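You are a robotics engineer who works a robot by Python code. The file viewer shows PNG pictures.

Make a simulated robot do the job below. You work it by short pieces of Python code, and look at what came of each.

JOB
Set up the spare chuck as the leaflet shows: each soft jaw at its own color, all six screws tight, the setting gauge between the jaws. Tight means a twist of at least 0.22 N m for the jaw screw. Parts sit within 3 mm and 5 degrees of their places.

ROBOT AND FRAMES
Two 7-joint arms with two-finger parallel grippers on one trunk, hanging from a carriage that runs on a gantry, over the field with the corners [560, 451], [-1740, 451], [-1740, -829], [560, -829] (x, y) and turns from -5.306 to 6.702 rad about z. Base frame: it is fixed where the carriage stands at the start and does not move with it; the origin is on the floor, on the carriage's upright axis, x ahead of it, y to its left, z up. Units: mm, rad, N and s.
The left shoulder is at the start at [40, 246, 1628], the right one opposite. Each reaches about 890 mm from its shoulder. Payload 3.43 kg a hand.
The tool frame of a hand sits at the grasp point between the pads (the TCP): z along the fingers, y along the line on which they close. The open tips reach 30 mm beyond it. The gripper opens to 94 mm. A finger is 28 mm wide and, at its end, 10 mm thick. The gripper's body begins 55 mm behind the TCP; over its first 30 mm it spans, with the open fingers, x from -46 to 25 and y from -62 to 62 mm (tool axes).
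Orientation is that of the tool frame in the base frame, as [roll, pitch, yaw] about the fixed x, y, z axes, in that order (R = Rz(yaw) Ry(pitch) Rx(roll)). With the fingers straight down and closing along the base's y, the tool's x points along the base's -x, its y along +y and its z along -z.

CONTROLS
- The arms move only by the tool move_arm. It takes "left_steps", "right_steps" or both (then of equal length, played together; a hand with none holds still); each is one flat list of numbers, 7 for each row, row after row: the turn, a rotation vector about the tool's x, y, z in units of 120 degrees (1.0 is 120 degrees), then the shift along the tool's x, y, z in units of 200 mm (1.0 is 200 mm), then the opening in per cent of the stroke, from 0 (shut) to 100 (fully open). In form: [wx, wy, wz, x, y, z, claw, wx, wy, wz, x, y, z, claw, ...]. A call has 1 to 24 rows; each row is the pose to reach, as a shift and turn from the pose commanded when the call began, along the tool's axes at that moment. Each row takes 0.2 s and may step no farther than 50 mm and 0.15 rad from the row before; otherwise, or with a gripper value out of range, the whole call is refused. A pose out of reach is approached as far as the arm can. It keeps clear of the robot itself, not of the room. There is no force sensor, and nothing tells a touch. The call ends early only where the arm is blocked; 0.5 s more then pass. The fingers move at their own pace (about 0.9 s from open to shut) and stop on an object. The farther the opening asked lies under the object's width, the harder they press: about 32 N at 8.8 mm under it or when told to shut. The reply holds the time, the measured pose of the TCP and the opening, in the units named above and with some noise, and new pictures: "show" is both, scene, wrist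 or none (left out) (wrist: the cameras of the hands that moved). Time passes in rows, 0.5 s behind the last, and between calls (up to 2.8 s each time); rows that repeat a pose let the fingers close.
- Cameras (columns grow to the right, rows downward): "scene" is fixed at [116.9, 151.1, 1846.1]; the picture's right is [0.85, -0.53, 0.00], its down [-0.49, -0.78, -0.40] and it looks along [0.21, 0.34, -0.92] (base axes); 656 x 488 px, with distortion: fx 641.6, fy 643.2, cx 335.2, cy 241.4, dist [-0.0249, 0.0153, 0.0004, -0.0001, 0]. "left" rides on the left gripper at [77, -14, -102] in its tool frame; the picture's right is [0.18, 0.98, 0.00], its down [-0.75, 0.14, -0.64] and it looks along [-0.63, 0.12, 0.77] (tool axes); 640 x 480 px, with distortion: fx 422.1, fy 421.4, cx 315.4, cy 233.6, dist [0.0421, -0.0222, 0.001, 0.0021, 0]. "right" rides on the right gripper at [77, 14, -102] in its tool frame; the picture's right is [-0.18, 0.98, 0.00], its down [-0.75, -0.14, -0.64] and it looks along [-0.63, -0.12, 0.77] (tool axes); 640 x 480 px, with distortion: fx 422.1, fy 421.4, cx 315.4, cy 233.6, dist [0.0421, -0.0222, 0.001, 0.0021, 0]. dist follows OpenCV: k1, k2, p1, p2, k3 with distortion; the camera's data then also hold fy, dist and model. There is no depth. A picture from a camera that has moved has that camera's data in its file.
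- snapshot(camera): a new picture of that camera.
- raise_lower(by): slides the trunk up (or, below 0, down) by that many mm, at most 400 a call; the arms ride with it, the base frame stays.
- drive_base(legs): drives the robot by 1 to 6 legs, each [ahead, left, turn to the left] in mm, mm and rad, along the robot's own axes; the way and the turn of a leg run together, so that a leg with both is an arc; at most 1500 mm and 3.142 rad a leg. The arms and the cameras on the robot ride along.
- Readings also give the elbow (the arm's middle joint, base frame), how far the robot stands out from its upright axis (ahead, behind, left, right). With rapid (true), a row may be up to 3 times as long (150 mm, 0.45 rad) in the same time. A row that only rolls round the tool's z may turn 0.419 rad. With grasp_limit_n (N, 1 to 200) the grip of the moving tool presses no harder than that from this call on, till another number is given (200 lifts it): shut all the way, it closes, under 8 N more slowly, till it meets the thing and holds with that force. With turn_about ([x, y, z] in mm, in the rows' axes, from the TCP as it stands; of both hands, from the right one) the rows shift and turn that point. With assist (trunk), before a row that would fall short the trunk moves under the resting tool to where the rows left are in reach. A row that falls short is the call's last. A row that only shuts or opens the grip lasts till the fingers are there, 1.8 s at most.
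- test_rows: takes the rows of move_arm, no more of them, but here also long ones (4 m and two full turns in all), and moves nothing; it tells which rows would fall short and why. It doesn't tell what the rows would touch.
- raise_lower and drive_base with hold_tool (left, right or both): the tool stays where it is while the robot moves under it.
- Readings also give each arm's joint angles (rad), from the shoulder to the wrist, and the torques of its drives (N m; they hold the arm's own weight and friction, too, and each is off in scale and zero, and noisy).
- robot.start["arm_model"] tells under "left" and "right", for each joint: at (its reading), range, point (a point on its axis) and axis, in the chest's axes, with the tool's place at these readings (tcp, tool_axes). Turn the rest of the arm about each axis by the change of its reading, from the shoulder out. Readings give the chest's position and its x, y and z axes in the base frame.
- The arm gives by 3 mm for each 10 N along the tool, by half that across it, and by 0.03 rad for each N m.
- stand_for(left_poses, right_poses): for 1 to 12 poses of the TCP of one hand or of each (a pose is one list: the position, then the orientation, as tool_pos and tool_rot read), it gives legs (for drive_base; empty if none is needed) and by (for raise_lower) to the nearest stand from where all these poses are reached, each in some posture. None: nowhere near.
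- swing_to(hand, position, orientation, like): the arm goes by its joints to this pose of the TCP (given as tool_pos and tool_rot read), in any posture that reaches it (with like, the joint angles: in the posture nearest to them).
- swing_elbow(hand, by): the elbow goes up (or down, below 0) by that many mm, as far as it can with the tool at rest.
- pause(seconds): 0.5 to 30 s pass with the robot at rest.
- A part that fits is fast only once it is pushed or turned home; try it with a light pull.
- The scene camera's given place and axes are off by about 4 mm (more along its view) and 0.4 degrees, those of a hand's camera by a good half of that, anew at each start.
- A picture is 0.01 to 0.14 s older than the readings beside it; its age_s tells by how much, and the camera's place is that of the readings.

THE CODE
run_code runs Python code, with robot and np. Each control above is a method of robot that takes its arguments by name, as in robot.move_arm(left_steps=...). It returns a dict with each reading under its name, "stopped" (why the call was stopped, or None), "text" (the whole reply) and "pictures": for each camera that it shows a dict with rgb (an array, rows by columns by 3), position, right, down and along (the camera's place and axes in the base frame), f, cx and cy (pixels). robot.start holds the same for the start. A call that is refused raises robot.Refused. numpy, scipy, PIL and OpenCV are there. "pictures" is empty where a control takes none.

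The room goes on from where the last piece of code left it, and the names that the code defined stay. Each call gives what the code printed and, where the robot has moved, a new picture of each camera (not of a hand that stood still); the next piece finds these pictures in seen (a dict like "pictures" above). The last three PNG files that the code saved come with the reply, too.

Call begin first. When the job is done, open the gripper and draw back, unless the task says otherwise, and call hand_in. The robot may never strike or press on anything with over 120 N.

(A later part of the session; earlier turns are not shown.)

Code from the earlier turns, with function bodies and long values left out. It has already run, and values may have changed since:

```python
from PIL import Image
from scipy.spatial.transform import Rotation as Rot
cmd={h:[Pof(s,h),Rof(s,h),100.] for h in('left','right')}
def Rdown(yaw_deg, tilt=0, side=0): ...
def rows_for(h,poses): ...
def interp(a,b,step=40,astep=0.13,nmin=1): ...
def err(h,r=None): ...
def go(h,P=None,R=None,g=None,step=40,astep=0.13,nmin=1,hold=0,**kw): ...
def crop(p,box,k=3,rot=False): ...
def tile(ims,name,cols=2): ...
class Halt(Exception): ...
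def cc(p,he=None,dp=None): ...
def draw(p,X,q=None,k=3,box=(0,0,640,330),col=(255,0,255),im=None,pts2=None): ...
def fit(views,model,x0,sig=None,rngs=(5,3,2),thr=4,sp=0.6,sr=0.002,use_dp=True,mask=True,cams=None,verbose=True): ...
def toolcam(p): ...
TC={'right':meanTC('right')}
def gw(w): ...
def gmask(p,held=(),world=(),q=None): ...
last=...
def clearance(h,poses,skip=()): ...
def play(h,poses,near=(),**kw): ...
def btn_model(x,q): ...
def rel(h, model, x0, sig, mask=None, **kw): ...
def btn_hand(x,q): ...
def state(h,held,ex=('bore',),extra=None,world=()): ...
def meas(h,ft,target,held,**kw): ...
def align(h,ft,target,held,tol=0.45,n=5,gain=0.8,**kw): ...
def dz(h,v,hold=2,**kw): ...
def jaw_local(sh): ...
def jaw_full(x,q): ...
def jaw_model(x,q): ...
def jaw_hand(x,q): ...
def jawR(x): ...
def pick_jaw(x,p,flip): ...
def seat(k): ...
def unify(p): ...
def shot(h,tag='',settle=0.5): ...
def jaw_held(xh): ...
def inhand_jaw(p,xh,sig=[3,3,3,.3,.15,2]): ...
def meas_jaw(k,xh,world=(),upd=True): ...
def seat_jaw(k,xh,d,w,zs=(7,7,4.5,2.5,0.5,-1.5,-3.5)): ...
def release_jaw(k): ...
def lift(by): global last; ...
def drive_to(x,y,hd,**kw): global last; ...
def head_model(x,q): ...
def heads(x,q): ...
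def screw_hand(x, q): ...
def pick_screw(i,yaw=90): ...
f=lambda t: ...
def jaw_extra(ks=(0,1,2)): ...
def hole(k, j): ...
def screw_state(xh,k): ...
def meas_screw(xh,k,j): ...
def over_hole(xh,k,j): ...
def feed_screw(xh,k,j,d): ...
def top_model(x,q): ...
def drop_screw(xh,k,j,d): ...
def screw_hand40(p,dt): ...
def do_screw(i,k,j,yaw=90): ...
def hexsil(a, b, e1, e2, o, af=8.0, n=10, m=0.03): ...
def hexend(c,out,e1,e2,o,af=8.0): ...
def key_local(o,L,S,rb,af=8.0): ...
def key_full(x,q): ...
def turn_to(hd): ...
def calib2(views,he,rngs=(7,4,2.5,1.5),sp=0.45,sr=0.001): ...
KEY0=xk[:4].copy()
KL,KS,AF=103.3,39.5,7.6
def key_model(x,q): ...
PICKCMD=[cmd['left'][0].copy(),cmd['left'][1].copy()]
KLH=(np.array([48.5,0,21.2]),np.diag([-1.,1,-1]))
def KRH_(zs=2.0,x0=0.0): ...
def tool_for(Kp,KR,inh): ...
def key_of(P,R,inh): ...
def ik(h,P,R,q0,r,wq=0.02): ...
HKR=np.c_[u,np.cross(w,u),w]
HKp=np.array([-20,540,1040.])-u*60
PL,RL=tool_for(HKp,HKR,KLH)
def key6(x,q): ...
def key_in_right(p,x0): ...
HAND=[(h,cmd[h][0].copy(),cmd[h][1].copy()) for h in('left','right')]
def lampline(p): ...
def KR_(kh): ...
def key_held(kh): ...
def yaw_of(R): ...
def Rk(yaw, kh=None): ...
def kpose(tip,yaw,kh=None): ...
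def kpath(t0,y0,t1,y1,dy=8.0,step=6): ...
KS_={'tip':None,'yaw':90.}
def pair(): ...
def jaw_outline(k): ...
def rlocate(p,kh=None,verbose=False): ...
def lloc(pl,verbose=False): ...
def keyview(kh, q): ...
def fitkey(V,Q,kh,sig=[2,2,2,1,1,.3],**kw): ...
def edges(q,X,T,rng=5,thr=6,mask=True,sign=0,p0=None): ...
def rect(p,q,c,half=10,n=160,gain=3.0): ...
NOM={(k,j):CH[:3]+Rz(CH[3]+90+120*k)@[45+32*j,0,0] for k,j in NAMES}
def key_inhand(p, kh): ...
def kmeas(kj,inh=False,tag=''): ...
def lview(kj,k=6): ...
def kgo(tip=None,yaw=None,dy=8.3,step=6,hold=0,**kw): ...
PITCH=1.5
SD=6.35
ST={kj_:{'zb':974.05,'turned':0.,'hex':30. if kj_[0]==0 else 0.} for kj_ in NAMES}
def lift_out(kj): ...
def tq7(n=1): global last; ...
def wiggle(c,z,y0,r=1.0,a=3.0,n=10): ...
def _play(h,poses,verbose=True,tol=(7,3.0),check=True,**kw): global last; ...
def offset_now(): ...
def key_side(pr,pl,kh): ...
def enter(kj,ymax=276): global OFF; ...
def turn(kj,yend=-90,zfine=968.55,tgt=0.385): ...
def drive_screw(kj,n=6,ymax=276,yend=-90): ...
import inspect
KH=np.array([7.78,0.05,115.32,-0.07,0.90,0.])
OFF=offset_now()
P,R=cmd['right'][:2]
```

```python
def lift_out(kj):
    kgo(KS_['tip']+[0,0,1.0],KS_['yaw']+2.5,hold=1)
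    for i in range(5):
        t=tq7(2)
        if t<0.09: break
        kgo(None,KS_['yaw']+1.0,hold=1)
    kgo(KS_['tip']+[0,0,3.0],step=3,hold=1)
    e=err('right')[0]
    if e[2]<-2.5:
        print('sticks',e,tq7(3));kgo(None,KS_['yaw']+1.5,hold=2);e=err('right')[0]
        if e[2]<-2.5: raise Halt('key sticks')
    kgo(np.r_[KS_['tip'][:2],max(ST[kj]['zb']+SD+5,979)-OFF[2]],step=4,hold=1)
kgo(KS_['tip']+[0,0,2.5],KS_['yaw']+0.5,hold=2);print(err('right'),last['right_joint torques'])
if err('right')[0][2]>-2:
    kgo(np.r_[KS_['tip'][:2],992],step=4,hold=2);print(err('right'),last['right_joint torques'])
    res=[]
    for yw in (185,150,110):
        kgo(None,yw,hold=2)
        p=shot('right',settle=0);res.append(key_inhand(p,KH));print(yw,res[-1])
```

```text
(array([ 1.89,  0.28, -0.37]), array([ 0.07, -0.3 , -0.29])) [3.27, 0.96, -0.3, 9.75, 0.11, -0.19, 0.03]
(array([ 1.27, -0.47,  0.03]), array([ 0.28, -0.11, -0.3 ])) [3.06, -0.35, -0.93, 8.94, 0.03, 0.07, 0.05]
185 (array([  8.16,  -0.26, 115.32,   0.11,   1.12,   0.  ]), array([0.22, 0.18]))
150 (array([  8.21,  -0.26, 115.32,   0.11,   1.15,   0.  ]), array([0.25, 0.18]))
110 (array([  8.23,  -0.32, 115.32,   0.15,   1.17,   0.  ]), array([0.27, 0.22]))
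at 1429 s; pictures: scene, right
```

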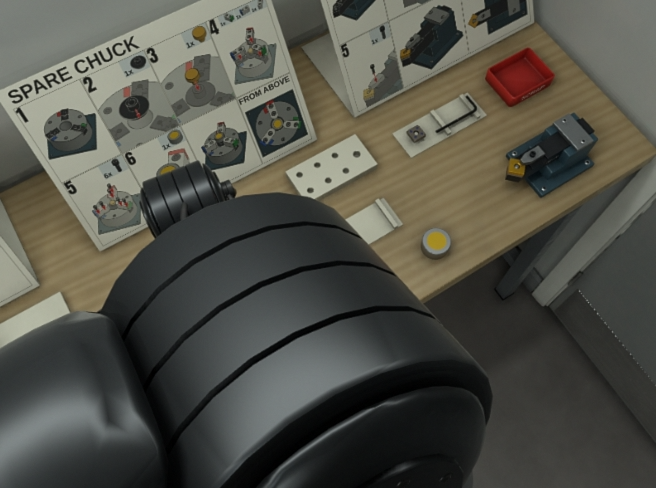

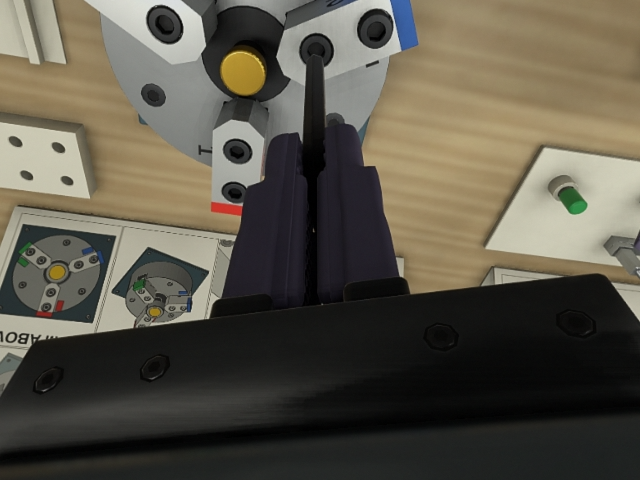

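```python
KH=np.array([8.2,-0.28,115.32,0.12,1.15,0.])
def wiggle(c,z,y0,r=1.0,a=3.0,n=10):
    ps=[]
    for i in range(n):
        t=2*np.pi*i/n*1.0;ps.append((*kpose([c[0]+r*np.cos(t),c[1]+r*np.sin(t),z],y0+a*np.sin(2.5*t)),0.))
    ps+=[(*kpose([c[0],c[1],z],y0),0.)]*2
    if abs(KS_['yaw']-y0)>4: kgo(None,y0)
    play('right',ps,verbose=False);KS_['tip']=np.array([c[0],c[1],z]);KS_['yaw']=y0
def enter(kj,ymax=276):
    global OFF
    S=ST[kj];y0=S['hex']+60*np.floor((ymax-S['hex'])/60);top=S['zb']+SD;c=NOM[kj][:2]
    same=np.linalg.norm(KS_['tip'][:2]+OFF[:2]-c)<4
    if not same:
        kgo(np.r_[KS_['tip'][:2],992-OFF[2]]);kgo(np.r_[c,992]-OFF,step=20)
    kgo(None,y0)
    for i,z in enumerate((3.6,1.8)):
        kgo(np.r_[c,top+z]-OFF,hold=2);kmeas(kj,False,'hover');OFF=OFF+(0.5 if not same else 0.35)*(offset_now()-OFF)
    kgo(np.r_[c,top-2.5]-OFF,step=2.2,hold=2);d=kmeas(kj,False,'enter')
    for attempt,(r,dyaw) in enumerate(((0.8,0),(1.3,0),(1.6,0),(0.8,-5),(0.8,5),(1.6,0),(1.0,-11),(1.0,11))):
        if kmeas.tip[2]<top-1.4: break
        if np.linalg.norm(d)>0.5: OFF=OFF+np.r_[0.4*d,0]
        wiggle(c-OFF[:2],top-2.4-OFF[2],y0+dyaw,r);d=kmeas(kj,False,'wiggle')
    if kmeas.tip[2]>=top-1.4: raise Halt('no entry')
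    KS_['corr']=c-OFF[:2]
    kgo(np.r_[c,S['zb']-0.8]-OFF,step=2.5,hold=2);d=kmeas(kj,False,'bottom')
    if kmeas.tip[2]>S['zb']+1.3: raise Halt('not at bottom')
try:
    r=drive_screw((1,1),n=6);print(r,ST[(1,1)],OFF)
except Halt as e: print('HALT',e,KS_)
print(last['right_joint angles'])
```

```text
hover yaw 240.0 d [-0.78 -0.66] z 983.87 lag -0.13 yawlag -0.1 tq4,6,7 [ 9.23  0.07 -0.02] w 7.8 n 29 
hover yaw 240.0 d [ 0.04 -1.3 ] z 981.3 lag -0.9 yawlag -0.13 tq4,6,7 [ 8.97 -0.08 -0.02] w 7.8 n 28 
enter yaw 240.0 d [-0.27  0.27] z 978.63 lag 0.73 yawlag -0.12 tq4,6,7 [ 7.68  0.06 -0.04] w 7.8 n 30 
bottom yaw 240.0 d [-0.34  0.35] z 973.25 lag -0.0 yawlag -0.15 tq4,6,7 [ 8.37  0.07 -0.06] w 7.8 n 30 
torques [0.11, 0.06, -0.04, -0.05, 0.04] turned 330 zb 972.68
end yaw -90.0 d [0.06 0.21] z 972.28 lag 0.4 yawlag -0.07 tq4,6,7 [ 7.07 -0.03  0.04] w 7.8 n 43 
hover yaw 273.0 d [0.23 0.45] z 983.1 lag 0.47 yawlag -0.25 tq4,6,7 [ 8.76  0.06 -0.04] w 7.8 n 42 
hover yaw 273.0 d [0.25 0.44] z 981.87 lag 1.05 yawlag -0.25 tq4,6,7 [ 8.44  0.02 -0.01] w 7.8 n 42 
enter yaw 273.0 d [-0.    0.24] z 976.22 lag -0.31 yawlag -0.22 tq4,6,7 [8.5  0.09 0.02] w 7.8 n 41 
bottom yaw 273.0 d [0.09 0.15] z 971.66 lag -0.21 yawlag -0.33 tq4,6,7 [ 8.04  0.07 -0.01] w 7.8 n 41 
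torques [0.03, -0.03, 0.06, 0.03, 0.08] turned 693 zb 971.16
end yaw -90.0 d [-0.14  0.25] z 970.67 lag 0.31 yawlag 0.17 tq4,6,7 [ 7.47 -0.1   0.08] w 7.8 n 43 
hover yaw 273.0 d [ 0.9  -0.38] z 981.08 lag -0.03 yawlag 0.01 tq4,6,7 [ 8.79  0.05 -0.02] w 7.8 n 43 
hover yaw 273.0 d [-0.11 -0.15] z 979.58 lag 0.27 yawlag -0.0 tq4,6,7 [ 8.69  0.02 -0.01] w 7.8 n 42 
enter yaw 273.0 d [-0.13  0.14] z 975.03 lag 0.02 yawlag -0.03 tq4,6,7 [8.39 0.02 0.  ] w 7.8 n 41 
bottom yaw 273.0 d [-0.14 -0.12] z 970.73 lag 0.37 yawlag 0.0 tq4,6,7 [ 8.44 -0.21  0.03] w 7.8 n 40 
torques [0.07, 0.07, 0.06, 0.06, 0.0] turned 1056 zb 969.65
end yaw -90.0 d [-0.4  -0.03] z 969.38 lag 0.53 yawlag -0.1 tq4,6,7 [8.36 0.26 0.  ] w 7.8 n 41 
hover yaw 273.0 d [ 0.04 -0.02] z 978.91 lag -0.69 yawlag -0.16 tq4,6,7 [ 8.52  0.1  -0.04] w 7.8 n 42 
hover yaw 273.0 d [0.27 0.3 ] z 978.19 lag 0.39 yawlag -0.18 tq4,6,7 [8.41 0.04 0.03] w 7.8 n 43 
enter yaw 273.0 d [-0.34  0.1 ] z 973.16 lag -0.34 yawlag -0.21 tq4,6,7 [8.58 0.06 0.  ] w 7.8 n 41 
bottom yaw 273.0 d [-0.25 -0.01] z 969.05 lag 0.2 yawlag -0.3 tq4,6,7 [ 8.7   0.1  -0.02] w 7.8 n 40 
torques [-0.01, -0.01, -0.03, -0.02, -0.08, 0.06, 0.07, 0.05, 0.05, 0.05, 0.06] turned 1419 zb 968.14
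end yaw -90.0 d [-0.38  0.12] z 968.12 lag 0.79 yawlag -0.2 tq4,6,7 [7.6  0.41 0.06] w 7.8 n 42 
hover yaw 273.0 d [-0.57 -0.39] z 978.11 lag 0.03 yawlag -0.29 tq4,6,7 [ 8.49  0.   -0.09] w 7.8 n 41 
hover yaw 273.0 d [-0.98  0.26] z 975.25 lag -1.04 yawlag -0.26 tq4,6,7 [ 8.64 -0.06  0.06] w 7.8 n 42 
enter yaw 273.0 d [-0.24 -0.14] z 971.95 lag -0.03 yawlag -0.3 tq4,6,7 [ 8.5  -0.08  0.03] w 7.8 n 41 
bottom yaw 273.0 d [-0.11 -0.17] z 967.26 lag -0.08 yawlag -0.27 tq4,6,7 [7.93 0.14 0.01] w 7.8 n 41 
torques [0.04, 0.08, 0.17, 0.26, 0.26, 0.37, 0.36, 0.36, 0.31, 0.41] turned 1516 zb 967.74
end yaw 176.5 d [-0.32  0.79] z 967.69 lag 0.75 yawlag -0.19 tq4,6,7 [ 8.77 -0.14  0.34] w 7.9 n 59 
DONE (1, 1) {'zb': np.float64(967.7354166666663), 'turned': np.float64(1515.5), 'hex': np.float64(59.49999999999997), 'tq': 0.4066666666666667} free 0.028
True {'zb': np.float64(967.7354166666663), 'turned': np.float64(1515.5), 'hex': np.float64(59.49999999999997), 'tq': 0.4066666666666667} [ 1.08 -0.24 -0.04]
[-0.422, -0.086, 0.115, 2.023, -0.45, -1.6, -1.232]
at 1584 s; pictures: scene, right, a.png
```

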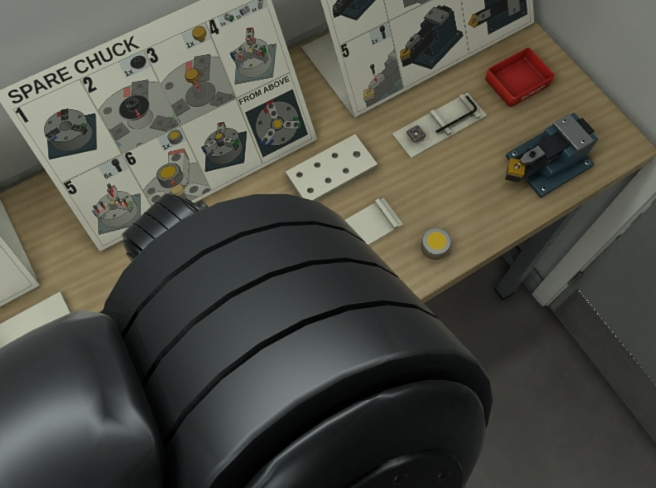

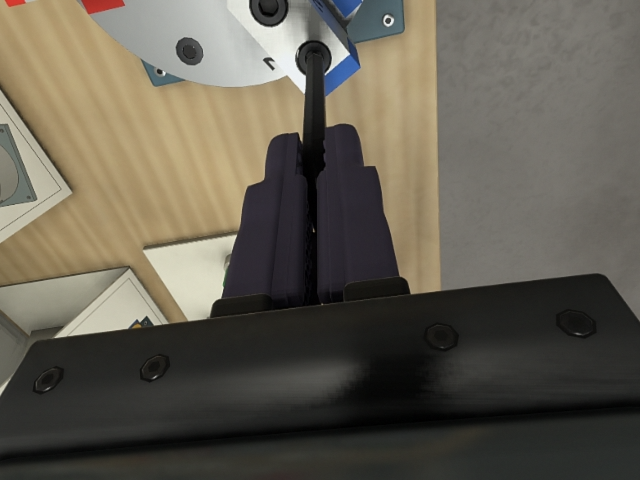

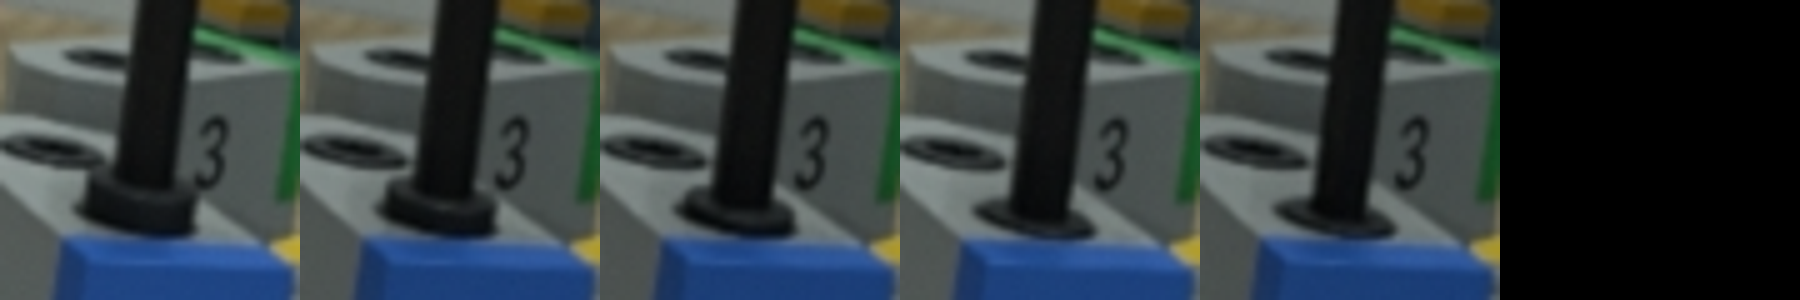

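```python
CHK={}
def recheck(kj,ymax=200,tgt=0.37):
    enter(kj,ymax);S=ST[kj];log=[];y0=KS_['yaw'];t=tq7(4);log.append((0,round(t,2)))
    for i in range(30):
        st=1.5 if y0-KS_['yaw']<9 else float(np.clip((tgt-t)/0.012,2,6))
        kgo(None,KS_['yaw']-st,hold=1,tol=(7,6));t=tq7(3)
        if t>tgt-0.04: t=tq7(8)
        log.append((round(float(y0-KS_['yaw']),1),round(t,2)))
        if t>tgt: break
    print(kj,log);S['hex']=(KS_['yaw']+3)%60;S['tq']=t
    ex=max(0,y0-KS_['yaw']-3);S['turned']+=ex;S['zb']-=PITCH*ex/360
    kmeas(kj,False,'loaded');lift_out(kj);f=tq7(6);CHK[kj]=(round(t,3),round(f,3),round(float(ex),1));print('check',kj,CHK[kj])
try:
    recheck((1,0));recheck((0,1))
except Halt as e: print('HALT',e,KS_)
```

```text
hover yaw 183.6 d [0.06 0.28] z 979.08 lag 1.38 yawlag -0.38 tq4,6,7 [8.77 0.07 0.11] w 7.8 n 72 
hover yaw 183.6 d [0.19 0.2 ] z 976.77 lag 0.87 yawlag -0.38 tq4,6,7 [ 9.2   0.04 -0.07] w 7.8 n 73 
enter yaw 183.6 d [0.07 0.32] z 972.49 lag 0.89 yawlag 0.12 tq4,6,7 [7.94 0.17 0.07] w 7.8 n 72 
bottom yaw 183.6 d [0.02 0.41] z 967.76 lag 0.81 yawlag 0.1 tq4,6,7 [8.21 0.26 0.09] w 7.8 n 74 
(1, 0) [(0, 0.04), (1.5, 0.23), (3.0, 0.32), (4.5, 0.36), (6.0, 0.39)]
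loaded yaw 177.6 d [-0.4   0.82] z 967.63 lag 0.68 yawlag 0.64 tq4,6,7 [ 7.74 -0.38  0.33] w 7.9 n 70 
sticks [ 2.22  0.42 -3.23] 0.09000000000000001
check (1, 0) (0.388, 0.015, 3.0)
hover yaw 180.0 d [ 0.74 -0.22] z 977.96 lag 0.15 yawlag -0.05 tq4,6,7 [8.87 0.02 0.02] w 7.8 n 54 
hover yaw 180.0 d [ 0.03 -1.18] z 975.57 lag -0.44 yawlag -0.05 tq4,6,7 [ 9.19  0.02 -0.02] w 7.8 n 51 
enter yaw 180.0 d [ 0.47 -0.3 ] z 973.31 lag 1.6 yawlag -0.05 tq4,6,7 [ 7.09  0.17 -0.03] w 7.8 n 52 
wiggle yaw 180.0 d [-0.33  0.54] z 971.2 lag -0.62 yawlag 0.12 tq4,6,7 [9.17 0.03 0.02] w 7.8 n 51 
bottom yaw 180.0 d [-0.37  0.56] z 967.66 lag 0.6 yawlag 0.05 tq4,6,7 [8.99 0.12 0.  ] w 7.8 n 50 
(0, 1) [(0, -0.01), (1.5, 0.06), (3.0, 0.22), (4.5, 0.29), (6.0, 0.29), (7.5, 0.29), (9.0, 0.3), (15.0, 0.3), (21.0, 0.3), (26.6, 0.38)]
loaded yaw 153.4 d [0.3  1.29] z 968.6 lag 1.54 yawlag 0.61 tq4,6,7 [ 7.67 -0.17  0.39] w 7.9 n 42 
check (0, 1) (0.376, 0.008, 23.6)
at 1656 s; pictures: scene, right
```

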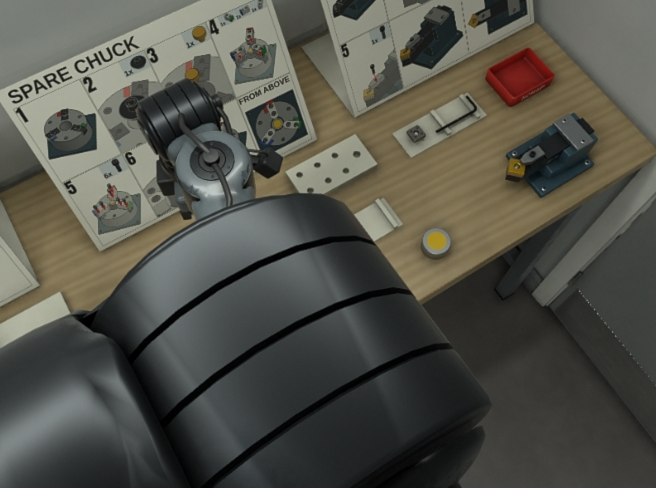

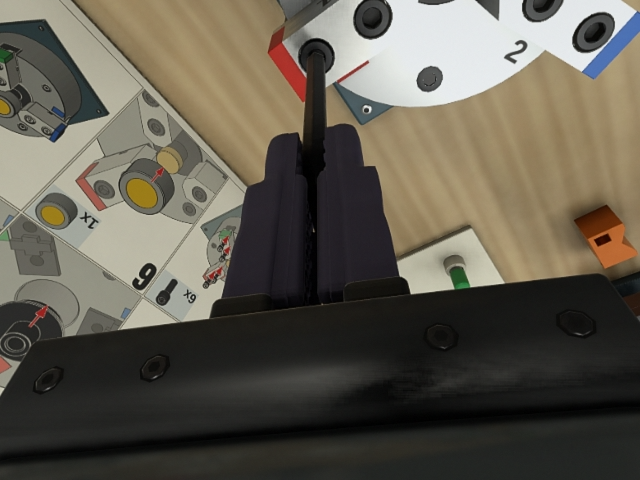

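```python
try:
    for kj in [(0,0),(2,0),(2,1),(1,1)]: recheck(kj,215)
except Halt as e: print('HALT',e,KS_)
print(CHK);print({k:round(v['turned']) for k,v in ST.items()})
```

```text
hover yaw 155.4 d [-0.61  0.94] z 976.01 lag -1.7 yawlag -0.11 tq4,6,7 [9.38 0.09 0.05] w 7.8 n 40 
hover yaw 155.4 d [0.26 0.09] z 975.55 lag -0.36 yawlag -0.09 tq4,6,7 [ 9.53 -0.01  0.09] w 7.8 n 42 
enter yaw 155.4 d [0.06 0.17] z 973.04 lag 1.43 yawlag -0.1 tq4,6,7 [8.02 0.24 0.02] w 7.8 n 43 
wiggle yaw 155.4 d [-0.54  0.22] z 972.26 lag 0.55 yawlag 0.1 tq4,6,7 [ 8.84 -0.21  0.03] w 7.8 n 41 
bottom yaw 155.4 d [-0.61  0.38] z 969.0 lag 2.04 yawlag 0.18 tq4,6,7 [8.02 0.04 0.04] w 7.8 n 46 
(0, 0) [(0, 0.03), (1.5, 0.28), (3.0, 0.33), (4.5, 0.47)]
loaded yaw 150.9 d [-0.12  1.04] z 969.41 lag 2.45 yawlag 0.58 tq4,6,7 [ 7.8  -0.74  0.47] w 7.9 n 39 
sticks [ 1.09  1.   -2.86] 0.02666666666666666
check (0, 0) (0.465, 0.013, 1.5)
hover yaw 188.4 d [-0.14  0.63] z 978.05 lag 0.32 yawlag -0.01 tq4,6,7 [9.64 0.01 0.  ] w 7.8 n 62 
hover yaw 188.4 d [-0.3   0.68] z 976.16 lag 0.24 yawlag -0.02 tq4,6,7 [ 9.22 -0.02 -0.02] w 7.8 n 61 
enter yaw 188.4 d [ 0.01 -0.6 ] z 973.51 lag 1.88 yawlag -0.05 tq4,6,7 [ 8.36  0.11 -0.05] w 7.8 n 63 
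wiggle yaw 188.4 d [-0.42 -0.41] z 971.88 lag 0.16 yawlag 0.17 tq4,6,7 [ 8.39 -0.43  0.05] w 7.8 n 65 
bottom yaw 188.4 d [-0.47 -0.37] z 967.6 lag 0.63 yawlag 0.14 tq4,6,7 [ 8.3   0.   -0.04] w 7.8 n 66 
(2, 0) [(0, 0.05), (1.5, 0.21), (3.0, 0.28), (4.5, 0.29), (6.0, 0.4)]
loaded yaw 182.4 d [-0.85  0.2 ] z 967.41 lag 0.43 yawlag 0.62 tq4,6,7 [ 7.26 -0.62  0.28] w 7.8 n 67 
sticks [ 0.72  0.09 -2.51] 0.07
check (2, 0) (0.401, 0.025, 3.0)
hover yaw 178.4 d [-0.16 -1.05] z 977.84 lag 0.16 yawlag -0.09 tq4,6,7 [8.97 0.02 0.  ] w 7.8 n 102 
hover yaw 178.4 d [ 0.19 -0.11] z 975.53 lag -0.35 yawlag -0.09 tq4,6,7 [9.71 0.03 0.06] w 7.8 n 101 
enter yaw 178.4 d [-0.96  0.02] z 972.65 lag 1.06 yawlag -0.06 tq4,6,7 [8.41 0.26 0.  ] w 7.8 n 102 
bottom yaw 178.4 d [-0.94  0.11] z 968.5 lag 1.57 yawlag 0.01 tq4,6,7 [8.24 0.36 0.06] w 7.8 n 101 
(2, 1) [(0, 0.03), (1.5, 0.19), (3.0, 0.32), (4.5, 0.33), (6.0, 0.34), (7.5, 0.42)]
loaded yaw 170.9 d [-0.91  0.62] z 967.92 lag 0.99 yawlag 0.78 tq4,6,7 [ 8.59 -0.08  0.45] w 7.9 n 112 
check (2, 1) (0.419, 0.005, 4.5)
hover yaw 179.5 d [-0.4 -0.1] z 978.28 lag 0.59 yawlag -0.19 tq4,6,7 [9.2  0.07 0.03] w 7.8 n 52 
hover yaw 179.5 d [ 0.73 -0.61] z 975.83 lag -0.05 yawlag -0.13 tq4,6,7 [9.66 0.08 0.01] w 7.8 n 57 
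enter yaw 179.5 d [ 0.54 -0.32] z 973.93 lag 2.35 yawlag -0.18 tq4,6,7 [7.8  0.29 0.04] w 7.8 n 57 
wiggle yaw 179.5 d [-0.71  0.29] z 972.24 lag 0.55 yawlag 0.11 tq4,6,7 [ 8.77 -0.18  0.02] w 7.8 n 51 
bottom yaw 179.5 d [-0.65  0.37] z 967.75 lag 0.82 yawlag 0.14 tq4,6,7 [ 8.81 -0.02 -0.01] w 7.8 n 57 
(1, 1) [(0, -0.0), (1.5, 0.03), (3.0, 0.23), (4.5, 0.2), (6.0, 0.21), (7.5, 0.33), (9.0, 0.32), (13.2, 0.61)]
loaded yaw 166.3 d [-0.8   1.27] z 967.73 lag 0.8 yawlag 0.48 tq4,6,7 [ 8.95 -0.03  0.55] w 7.6 n 57 
sticks [ 1.   -0.25 -2.93] 0.10666666666666667
check (1, 1) (0.61, 0.005, 10.2)
{(1, 0): (0.388, 0.015, 3.0), (0, 1): (0.376, 0.008, 23.6), (0, 0): (0.465, 0.013, 1.5), (2, 0): (0.401, 0.025, 3.0), (2, 1): (0.419, 0.005, 4.5), (1, 1): (0.61, 0.005, 10.2)}
{(0, 0): 1511, (0, 1): 1509, (1, 0): 1514, (1, 1): 1526, (2, 0): 1510, (2, 1): 1521}
at 1796 s; pictures: scene, right
```

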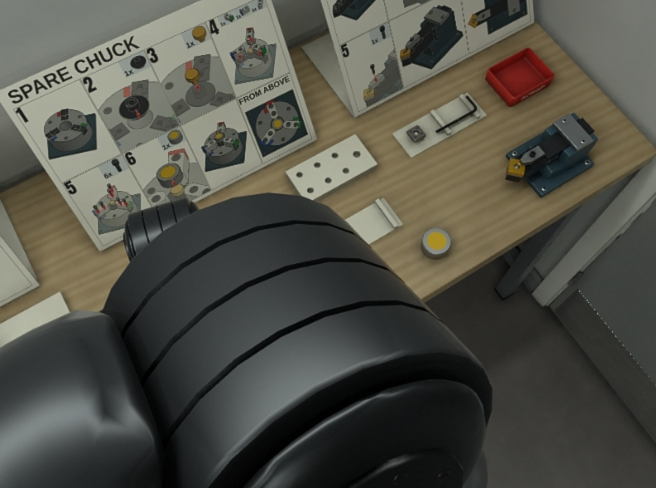

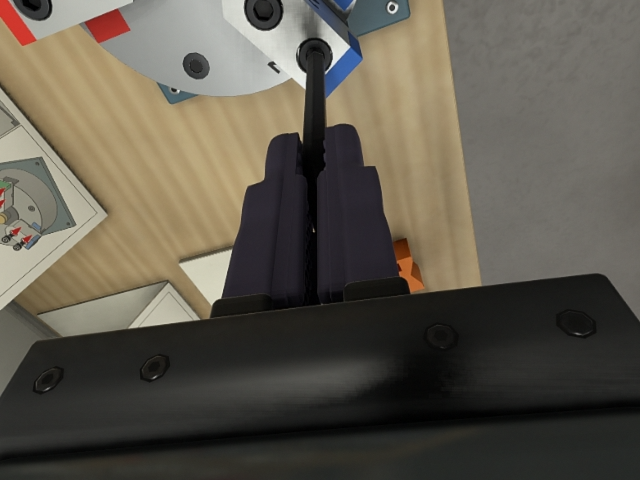

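```python
kgo(np.r_[KS_['tip'][:2],1005],hold=1)
print('HKp',HKp,'HKR',HKR,'PL',PL,'RL',RL,'HAND',HAND,'KLH',KLH,'KEY0',KEY0,'PICKCMD',PICKCMD,sep='\n')
```

```text
HKp
[ -62.5   564.05 1005.13]
HKR
[[ 0.71 -0.12 -0.7 ]
 [-0.4   0.74 -0.54]
 [ 0.58  0.66  0.48]]
PL
[ -42.88  533.18 1043.4 ]
RL
[[-0.71 -0.12  0.7 ]
 [ 0.4   0.74  0.54]
 [-0.58  0.66 -0.48]]
HAND
[('left', array([ -42.88,  533.18, 1043.4 ]), array([[-0.71, -0.12,  0.7 ],
       [ 0.4 ,  0.74,  0.54],
       [-0.58,  0.66, -0.48]])), ('right', array([  18.35,  523.37, 1076.31]), array([[ 0.12, -0.7 , -0.71],
       [-0.74, -0.54,  0.4 ],
       [-0.66,  0.48, -0.58]]))]
KLH
(array([48.5,  0. , 21.2]), array([[-1.,  0.,  0.],
       [ 0.,  1.,  0.],
       [ 0.,  0., -1.]]))
KEY0
[335.53 494.69 865.84  -0.3 ]
PICKCMD
[array([383.53, 494.63, 886.5 ]), array([[-1.  ,  0.01, -0.  ],
       [ 0.01,  1.  ,  0.  ],
       [ 0.  , -0.  , -1.  ]])]
at 1798 s; pictures: scene, right
```

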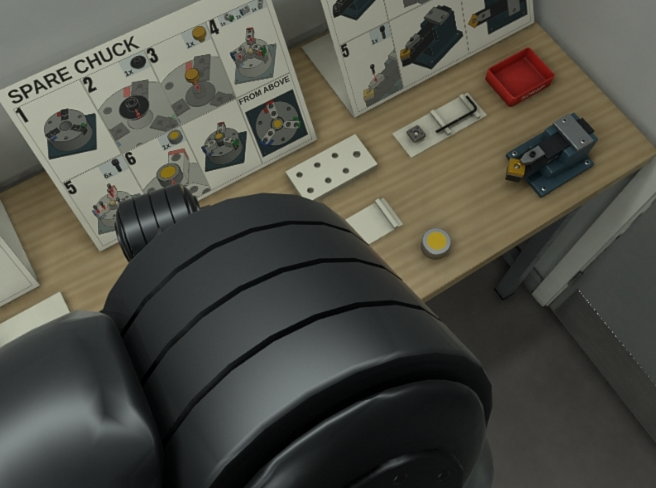

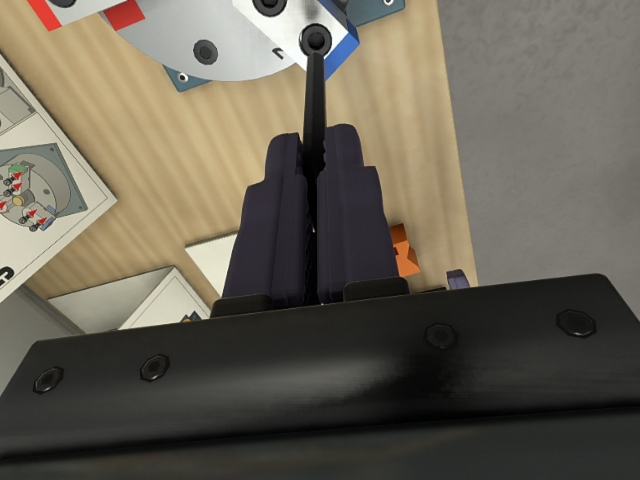

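```python
sh=np.array(last['chest position'])-np.array([-43,186,1587.]);print(sh)
HKp2=HKp+sh
PL2,RL2=tool_for(HKp2,HKR,KLH)
PR2,RR2=tool_for(HKp2,HKR,(KH[:3],KR_(KH)))
print(PL2,PR2)
go('left',PL2-90*RL2[:,2],RL2,gw(45),hold=1)
print(last['left_elbow'])
go('right',cmd['right'][0]+[0,20,0],Rdown(120),hold=0)
Pm=PR2-60*RR2[:,2]
ps=interp(cmd['right'],[Pm,RR2,0.],40,0.13,1)
print(robot.test_rows(right_steps=[round(x,3) for x in rows_for('right',ps)])['text'],[ (P+R@KH[:3]).round() for P,R,g in ps])
```

```text
[-80.4 -35.6  40.9]
[-123.28  497.58 1084.3 ] [ -61.86  486.51 1117.03]
left t 1800.0 pos [-185.7  447.9 1127.2] err [ 0.22 -1.1   0.04] [-0.05  0.05  0.12] w 45.6 q [-0.37  0.63 -0.63  1.96 -0.18 -0.17 -0.65]
[-553.3, 108.9, 1352.6]
right t 1801.8 pos [ 107.4  459.6 1119.1] err [ 1.49  0.36 -1.35] [-0.09  0.15 -0.13] w 7.3 q [-0.31  0.18 -0.29  2.03  0.67 -1.71 -0.84]
right hand would fall short: row 3, 4, 5, 6, 7, 8 (row 3: the arm would meet the robot's body; short by 17.0 mm and 0.122 rad; another posture of the arm reaches the last pose; with assist the robot looks for a place from which the rows are in reach) [array([  82.,  459., 1009.]), array([  54.,  466., 1014.]), array([  27.,  473., 1022.]), array([  -0.,  479., 1030.]), array([ -27.,  486., 1041.]), array([ -52.,  492., 1053.]), array([ -77.,  498., 1066.]), array([-100.,  504., 1080.])]
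at 1802 s; pictures: scene, right, left
```

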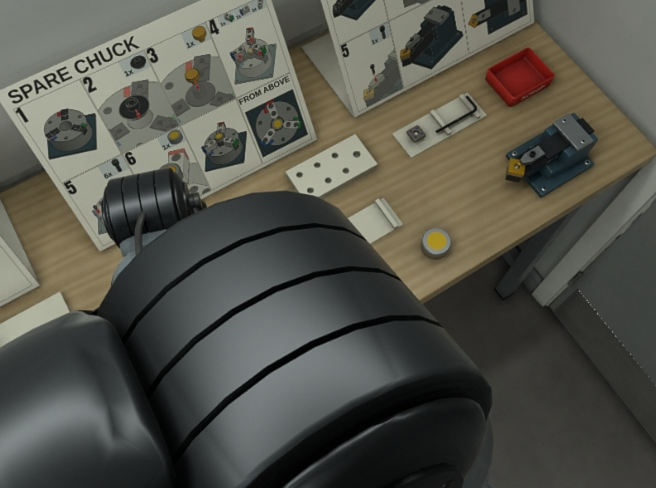

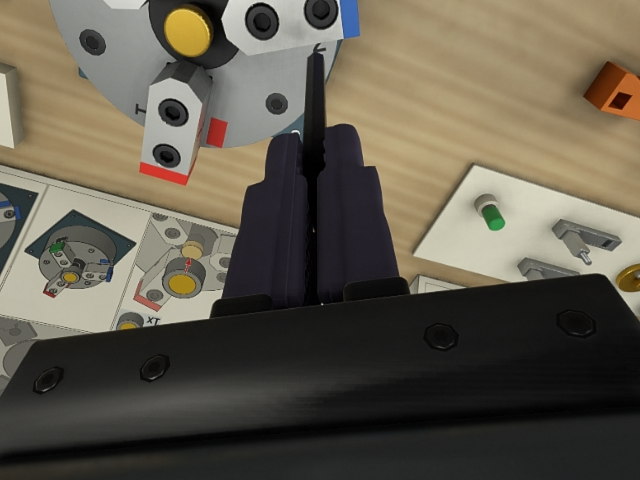

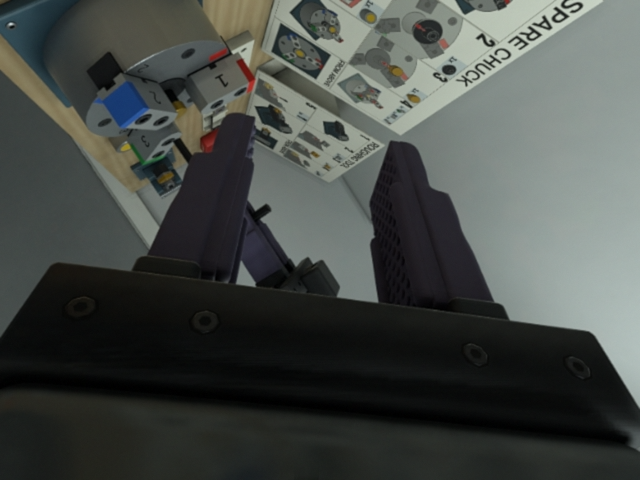

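```python
print(AF,KL,KS,last['right_elbow'],last['right_gripper_width'])
p=shot('right',settle=0);print(key_inhand(p,KH),p['w'])
pl=shot('left',settle=0)
tile([crop(p,(270,30,370,230),4,False),crop(pl,(220,170,350,300),6,True)],'a.png',2)
def tst(h,wps,g=0.):
    ps=[];a=cmd[h]
    for P,R in wps:
        b=[np.array(P,float),R,g];ps+=interp(a,b,45,0.14,1);a=b
    print(len(ps),robot.test_rows(**{h+'_steps':[round(x,3) for x in rows_for(h,ps[:24])]})['text']);return ps
Pc,Rc,_=cmd['right']
tst('right',[(Pc+[0,40,0],Rdown(120,30)),(Pm,RR2)])
tst('right',[(Pc+[20,30,0],RR2),(Pm,RR2)])
tst('right',[(Pc+[0,40,0],Rdown(100,45)),(Pm,RR2)])
```

```text
7.6 103.3 39.5 [175.2, 120.8, 1298.6] 7.3
(array([  8.83,   0.14, 115.32,  -0.13,   1.52,   0.  ]), array([ 0.37, -0.25])) 7.3
9 right hand would fall short: row 2, 3, 4, 5, 6, 7, 8, 9 (row 2: the arm would meet the robot's body; short by 3.0 mm and 0.035 rad; another posture of the arm reaches the last pose; with assist the robot looks for a place from which the rows are in reach)
11 right hand would fall short: row 3, 4, 5, 6, 7, 8, 9, 10, 11 (row 3: the arm would meet the robot's body; short by 2.0 mm and 0.07 rad; another posture of the arm reaches the last pose; with assist the robot looks for a place from which the rows are in reach)
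12 every row is in reach
at 1802 s; pictures: scene, a.png
```

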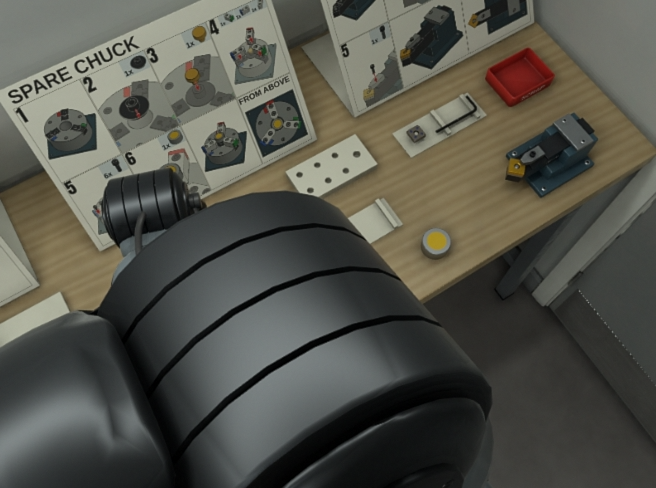

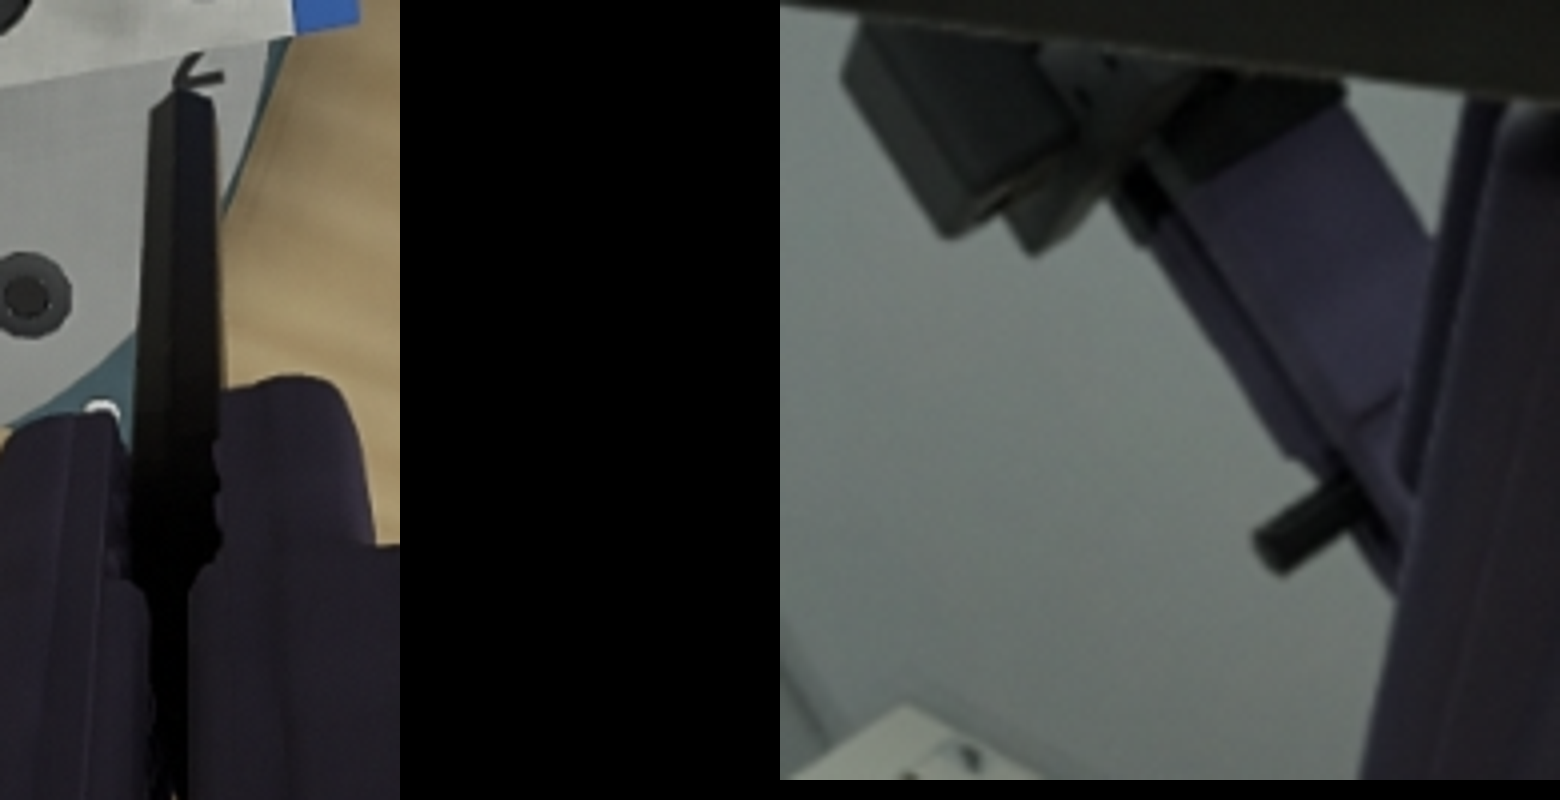

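```python
KH=np.array([8.83,0.1,115.32,-0.1,1.52,0.])
PR2,RR2=tool_for(HKp2,HKR,(KH[:3],KR_(KH)))
ps=tst('right',[(Pc+[0,40,0],Rdown(100,45)),(PR2-60*RR2[:,2],RR2),(PR2,RR2)])
print([ (P+R@KH[:3]).round() for P,R,g in ps])
play('right',ps+[ps[-1]]*2)
pl=shot('left');pr=shot('right')
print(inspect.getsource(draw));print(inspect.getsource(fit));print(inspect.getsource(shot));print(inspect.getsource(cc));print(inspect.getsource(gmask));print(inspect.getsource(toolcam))
```

```text
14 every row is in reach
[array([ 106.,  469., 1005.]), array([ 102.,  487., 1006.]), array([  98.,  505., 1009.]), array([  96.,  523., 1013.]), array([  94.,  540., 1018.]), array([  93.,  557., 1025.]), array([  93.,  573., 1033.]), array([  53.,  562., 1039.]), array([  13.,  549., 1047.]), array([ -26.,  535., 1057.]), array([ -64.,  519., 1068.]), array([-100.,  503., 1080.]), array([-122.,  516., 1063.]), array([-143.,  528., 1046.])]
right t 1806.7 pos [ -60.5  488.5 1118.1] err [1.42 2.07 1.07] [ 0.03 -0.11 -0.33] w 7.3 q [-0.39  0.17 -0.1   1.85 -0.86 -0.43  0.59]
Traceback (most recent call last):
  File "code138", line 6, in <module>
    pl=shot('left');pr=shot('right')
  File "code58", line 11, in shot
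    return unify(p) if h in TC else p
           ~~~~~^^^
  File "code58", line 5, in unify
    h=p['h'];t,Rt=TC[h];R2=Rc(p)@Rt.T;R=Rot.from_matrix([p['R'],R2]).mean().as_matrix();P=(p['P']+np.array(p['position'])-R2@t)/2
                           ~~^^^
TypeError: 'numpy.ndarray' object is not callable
at 1807 s; pictures: scene, right
```

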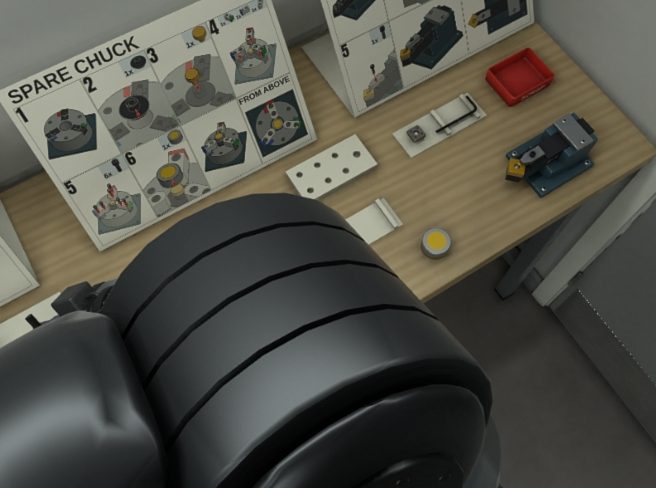

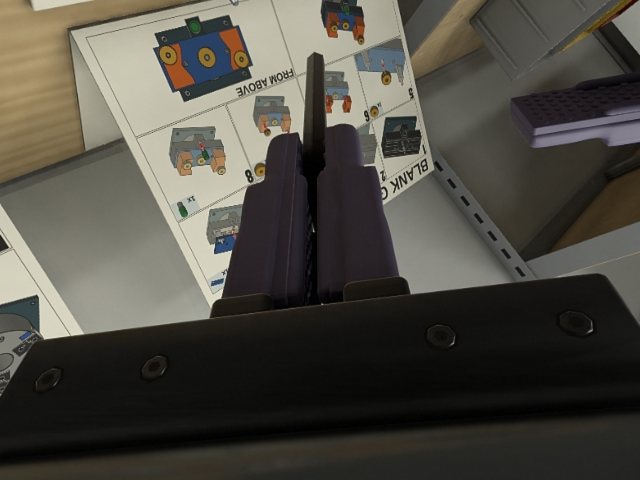

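```python
def Rc(p): return np.array([p['right'],p['down'],p['along']],float).T
print(TC['right'])
import types
def names(co):
    s=set(co.co_names)
    for c in co.co_consts:
        if isinstance(c,types.CodeType): s|=names(c)
    return s
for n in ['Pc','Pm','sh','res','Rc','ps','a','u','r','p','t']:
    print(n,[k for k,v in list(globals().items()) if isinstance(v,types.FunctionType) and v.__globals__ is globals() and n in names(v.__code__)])
pl=shot('left');pr=shot('right')
print(pl['P'],pr['P'],pl['R'])
```

```text
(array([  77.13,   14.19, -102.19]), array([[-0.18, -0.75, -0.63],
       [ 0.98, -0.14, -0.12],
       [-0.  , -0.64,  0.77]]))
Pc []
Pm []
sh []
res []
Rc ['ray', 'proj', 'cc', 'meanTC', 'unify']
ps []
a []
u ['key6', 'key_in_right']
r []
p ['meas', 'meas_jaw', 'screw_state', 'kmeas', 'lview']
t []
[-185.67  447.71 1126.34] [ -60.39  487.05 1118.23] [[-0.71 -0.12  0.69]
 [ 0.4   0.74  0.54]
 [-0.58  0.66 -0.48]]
at 1808 s; pictures: scene
```

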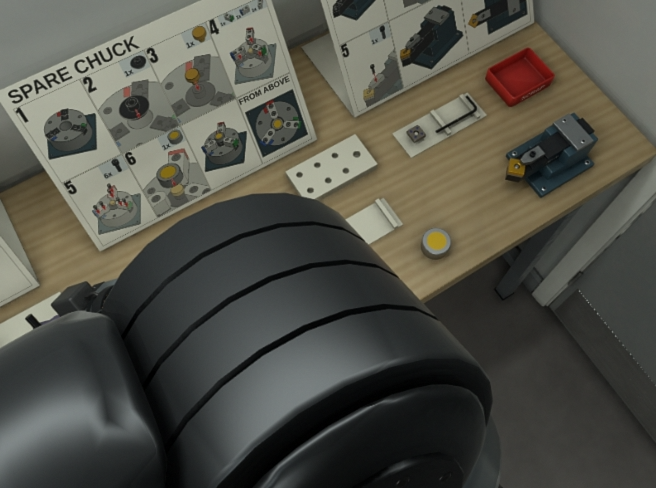

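```python
def key_world(pr): return key_of(pr['P'],pr['R'],(KH[:3],KR_(KH)))
def keyW(Kp,KRw):
    def m(x,q):
        R=Rot.from_rotvec(np.radians(x[3:6])).as_matrix()@KRw;c=Kp+KRw@[48,0,0]+x[:3]-R@[48,0,0]
        X,T=key_local(R.T@(q['position']-c),KL,KS,12,AF);sel=(X[:,0]<80)|(X[:,1]>22)
        return X@R.T+c+np.where(sel,0,1e5)[:,None]*q['right'],T@R.T
    return m
Kp,KRw=key_world(pr);Pl,Rl=tool_for(Kp,KRw,KLH)
go('left',Pl-40*Rl[:,2],Rl,hold=2)
pl=shot('left');pr=shot('right');Kp,KRw=key_world(pr);m=keyW(Kp,KRw)
x=fit([pl],m,np.zeros(6),sig=[1.5,1.5,1.5,.5,.5,.5],use_dp=False,mask=gmask(pl),rngs=(6,3,2),thr=4)
print('tip in left tool',pl['R'].T@(Kp+x[:3]-pl['P']))
im=draw(pl,m(np.zeros(6),cc(pl))[0],k=3,box=(150,0,500,330));im=draw(pl,m(x,cc(pl))[0],k=3,box=(150,0,500,330),col=(0,255,0),im=im);im.save('a.png')
```

```text
left t 1809.2 pos [-149.2  475.2 1103. ] err [ 0.45 -1.95 -1.44] [-0.14  0.09  0.37] w 45.6 q [-0.26  0.5  -0.69  1.82 -0.19 -0.19 -0.69]
fit n 61 med 0.11 x [-0.12 -1.05  0.18  0.27  0.31 -0.13]
tip in left tool [48.37  1.77 60.61]
at 1810 s; pictures: scene, left, a.png
```

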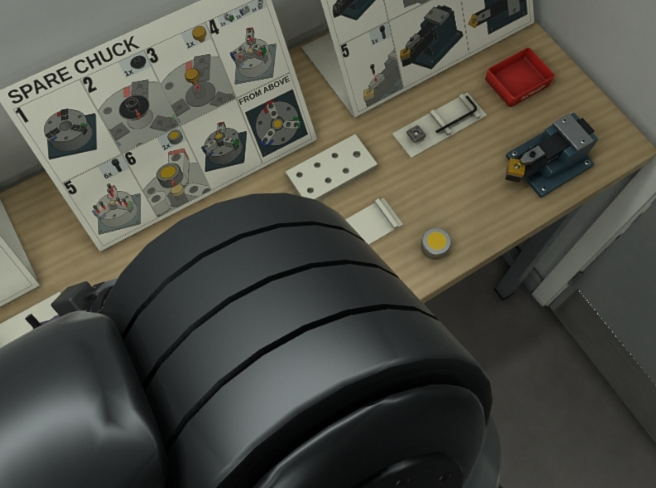

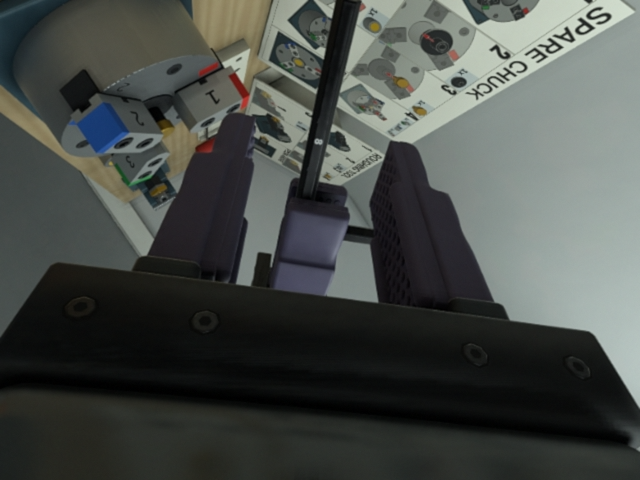

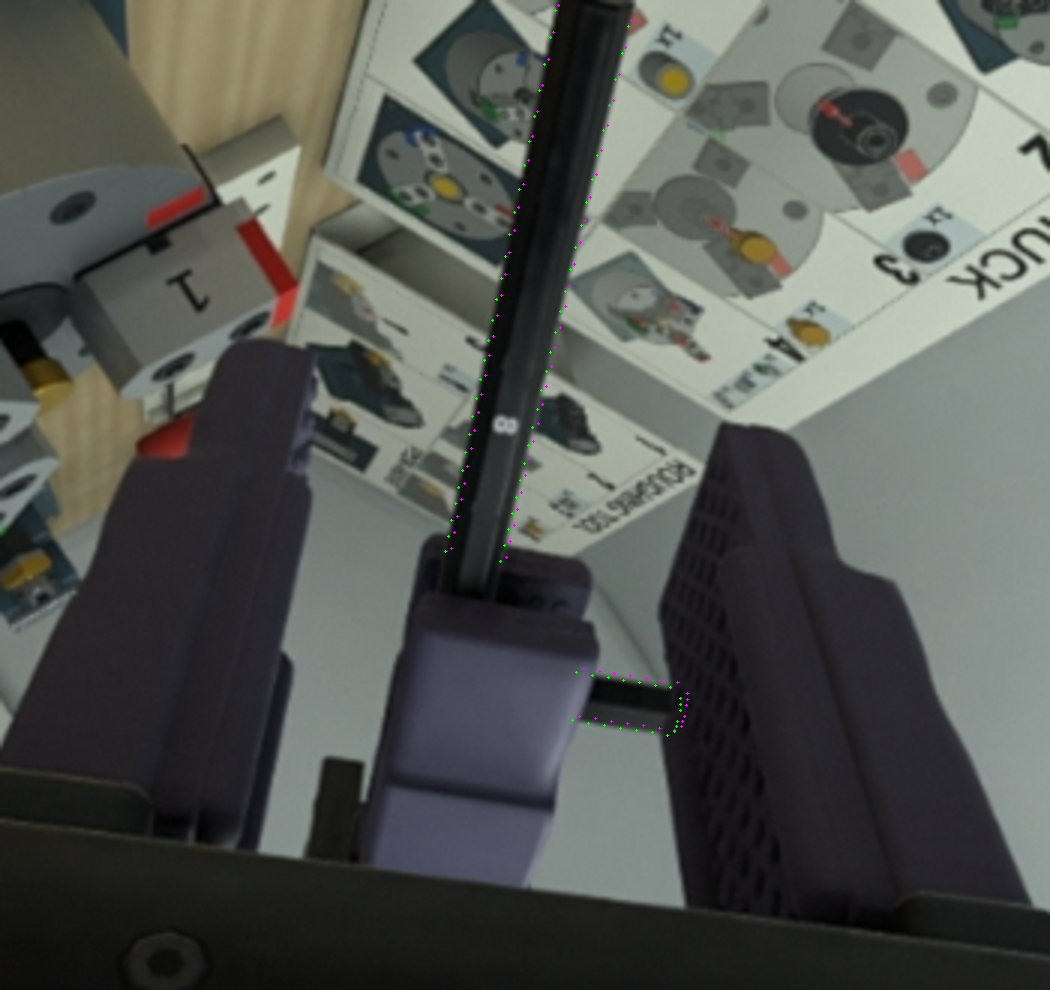

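```python
Pcl,Rcl,_=cmd['left']
go('left',Pcl+Rcl@[0,1.7,39.4],Rcl,hold=2,step=15)
pl=shot('left');pr=shot('right');Kp,KRw=key_world(pr);m=keyW(Kp,KRw)
x=fit([pl],m,np.r_[x[:3],0,0,0],sig=[1.,1.,1.,.5,.5,.5],use_dp=False,mask=gmask(pl),rngs=(6,3,2),thr=4)
tipL=pl['R'].T@(Kp+x[:3]-pl['P']);print('tip in left tool',tipL,np.degrees(Rot.from_matrix(pl['R'].T@KRw@KLH[1].T).as_rotvec()))
im=draw(pl,m(x,cc(pl))[0],k=3,box=(150,0,500,330),col=(0,255,0));im.save('a.png')
Image.fromarray(pr['rgb']).save('b.png')
```

```text
left t 1811.4 pos [-120.6  498.2 1086.2] err [ 1.75 -1.39 -0.73] [-0.14  0.09  0.37] w 45.6 q [-0.18  0.41 -0.72  1.69 -0.2  -0.18 -0.71]
fit n 63 med 0.12 x [-0.06 -1.    0.9   0.08  0.66  0.18]
tip in left tool [48.27 -0.16 19.83] [ 0.11 -0.35  0.21]
at 1812 s; pictures: scene, left, a.png, b.png
```

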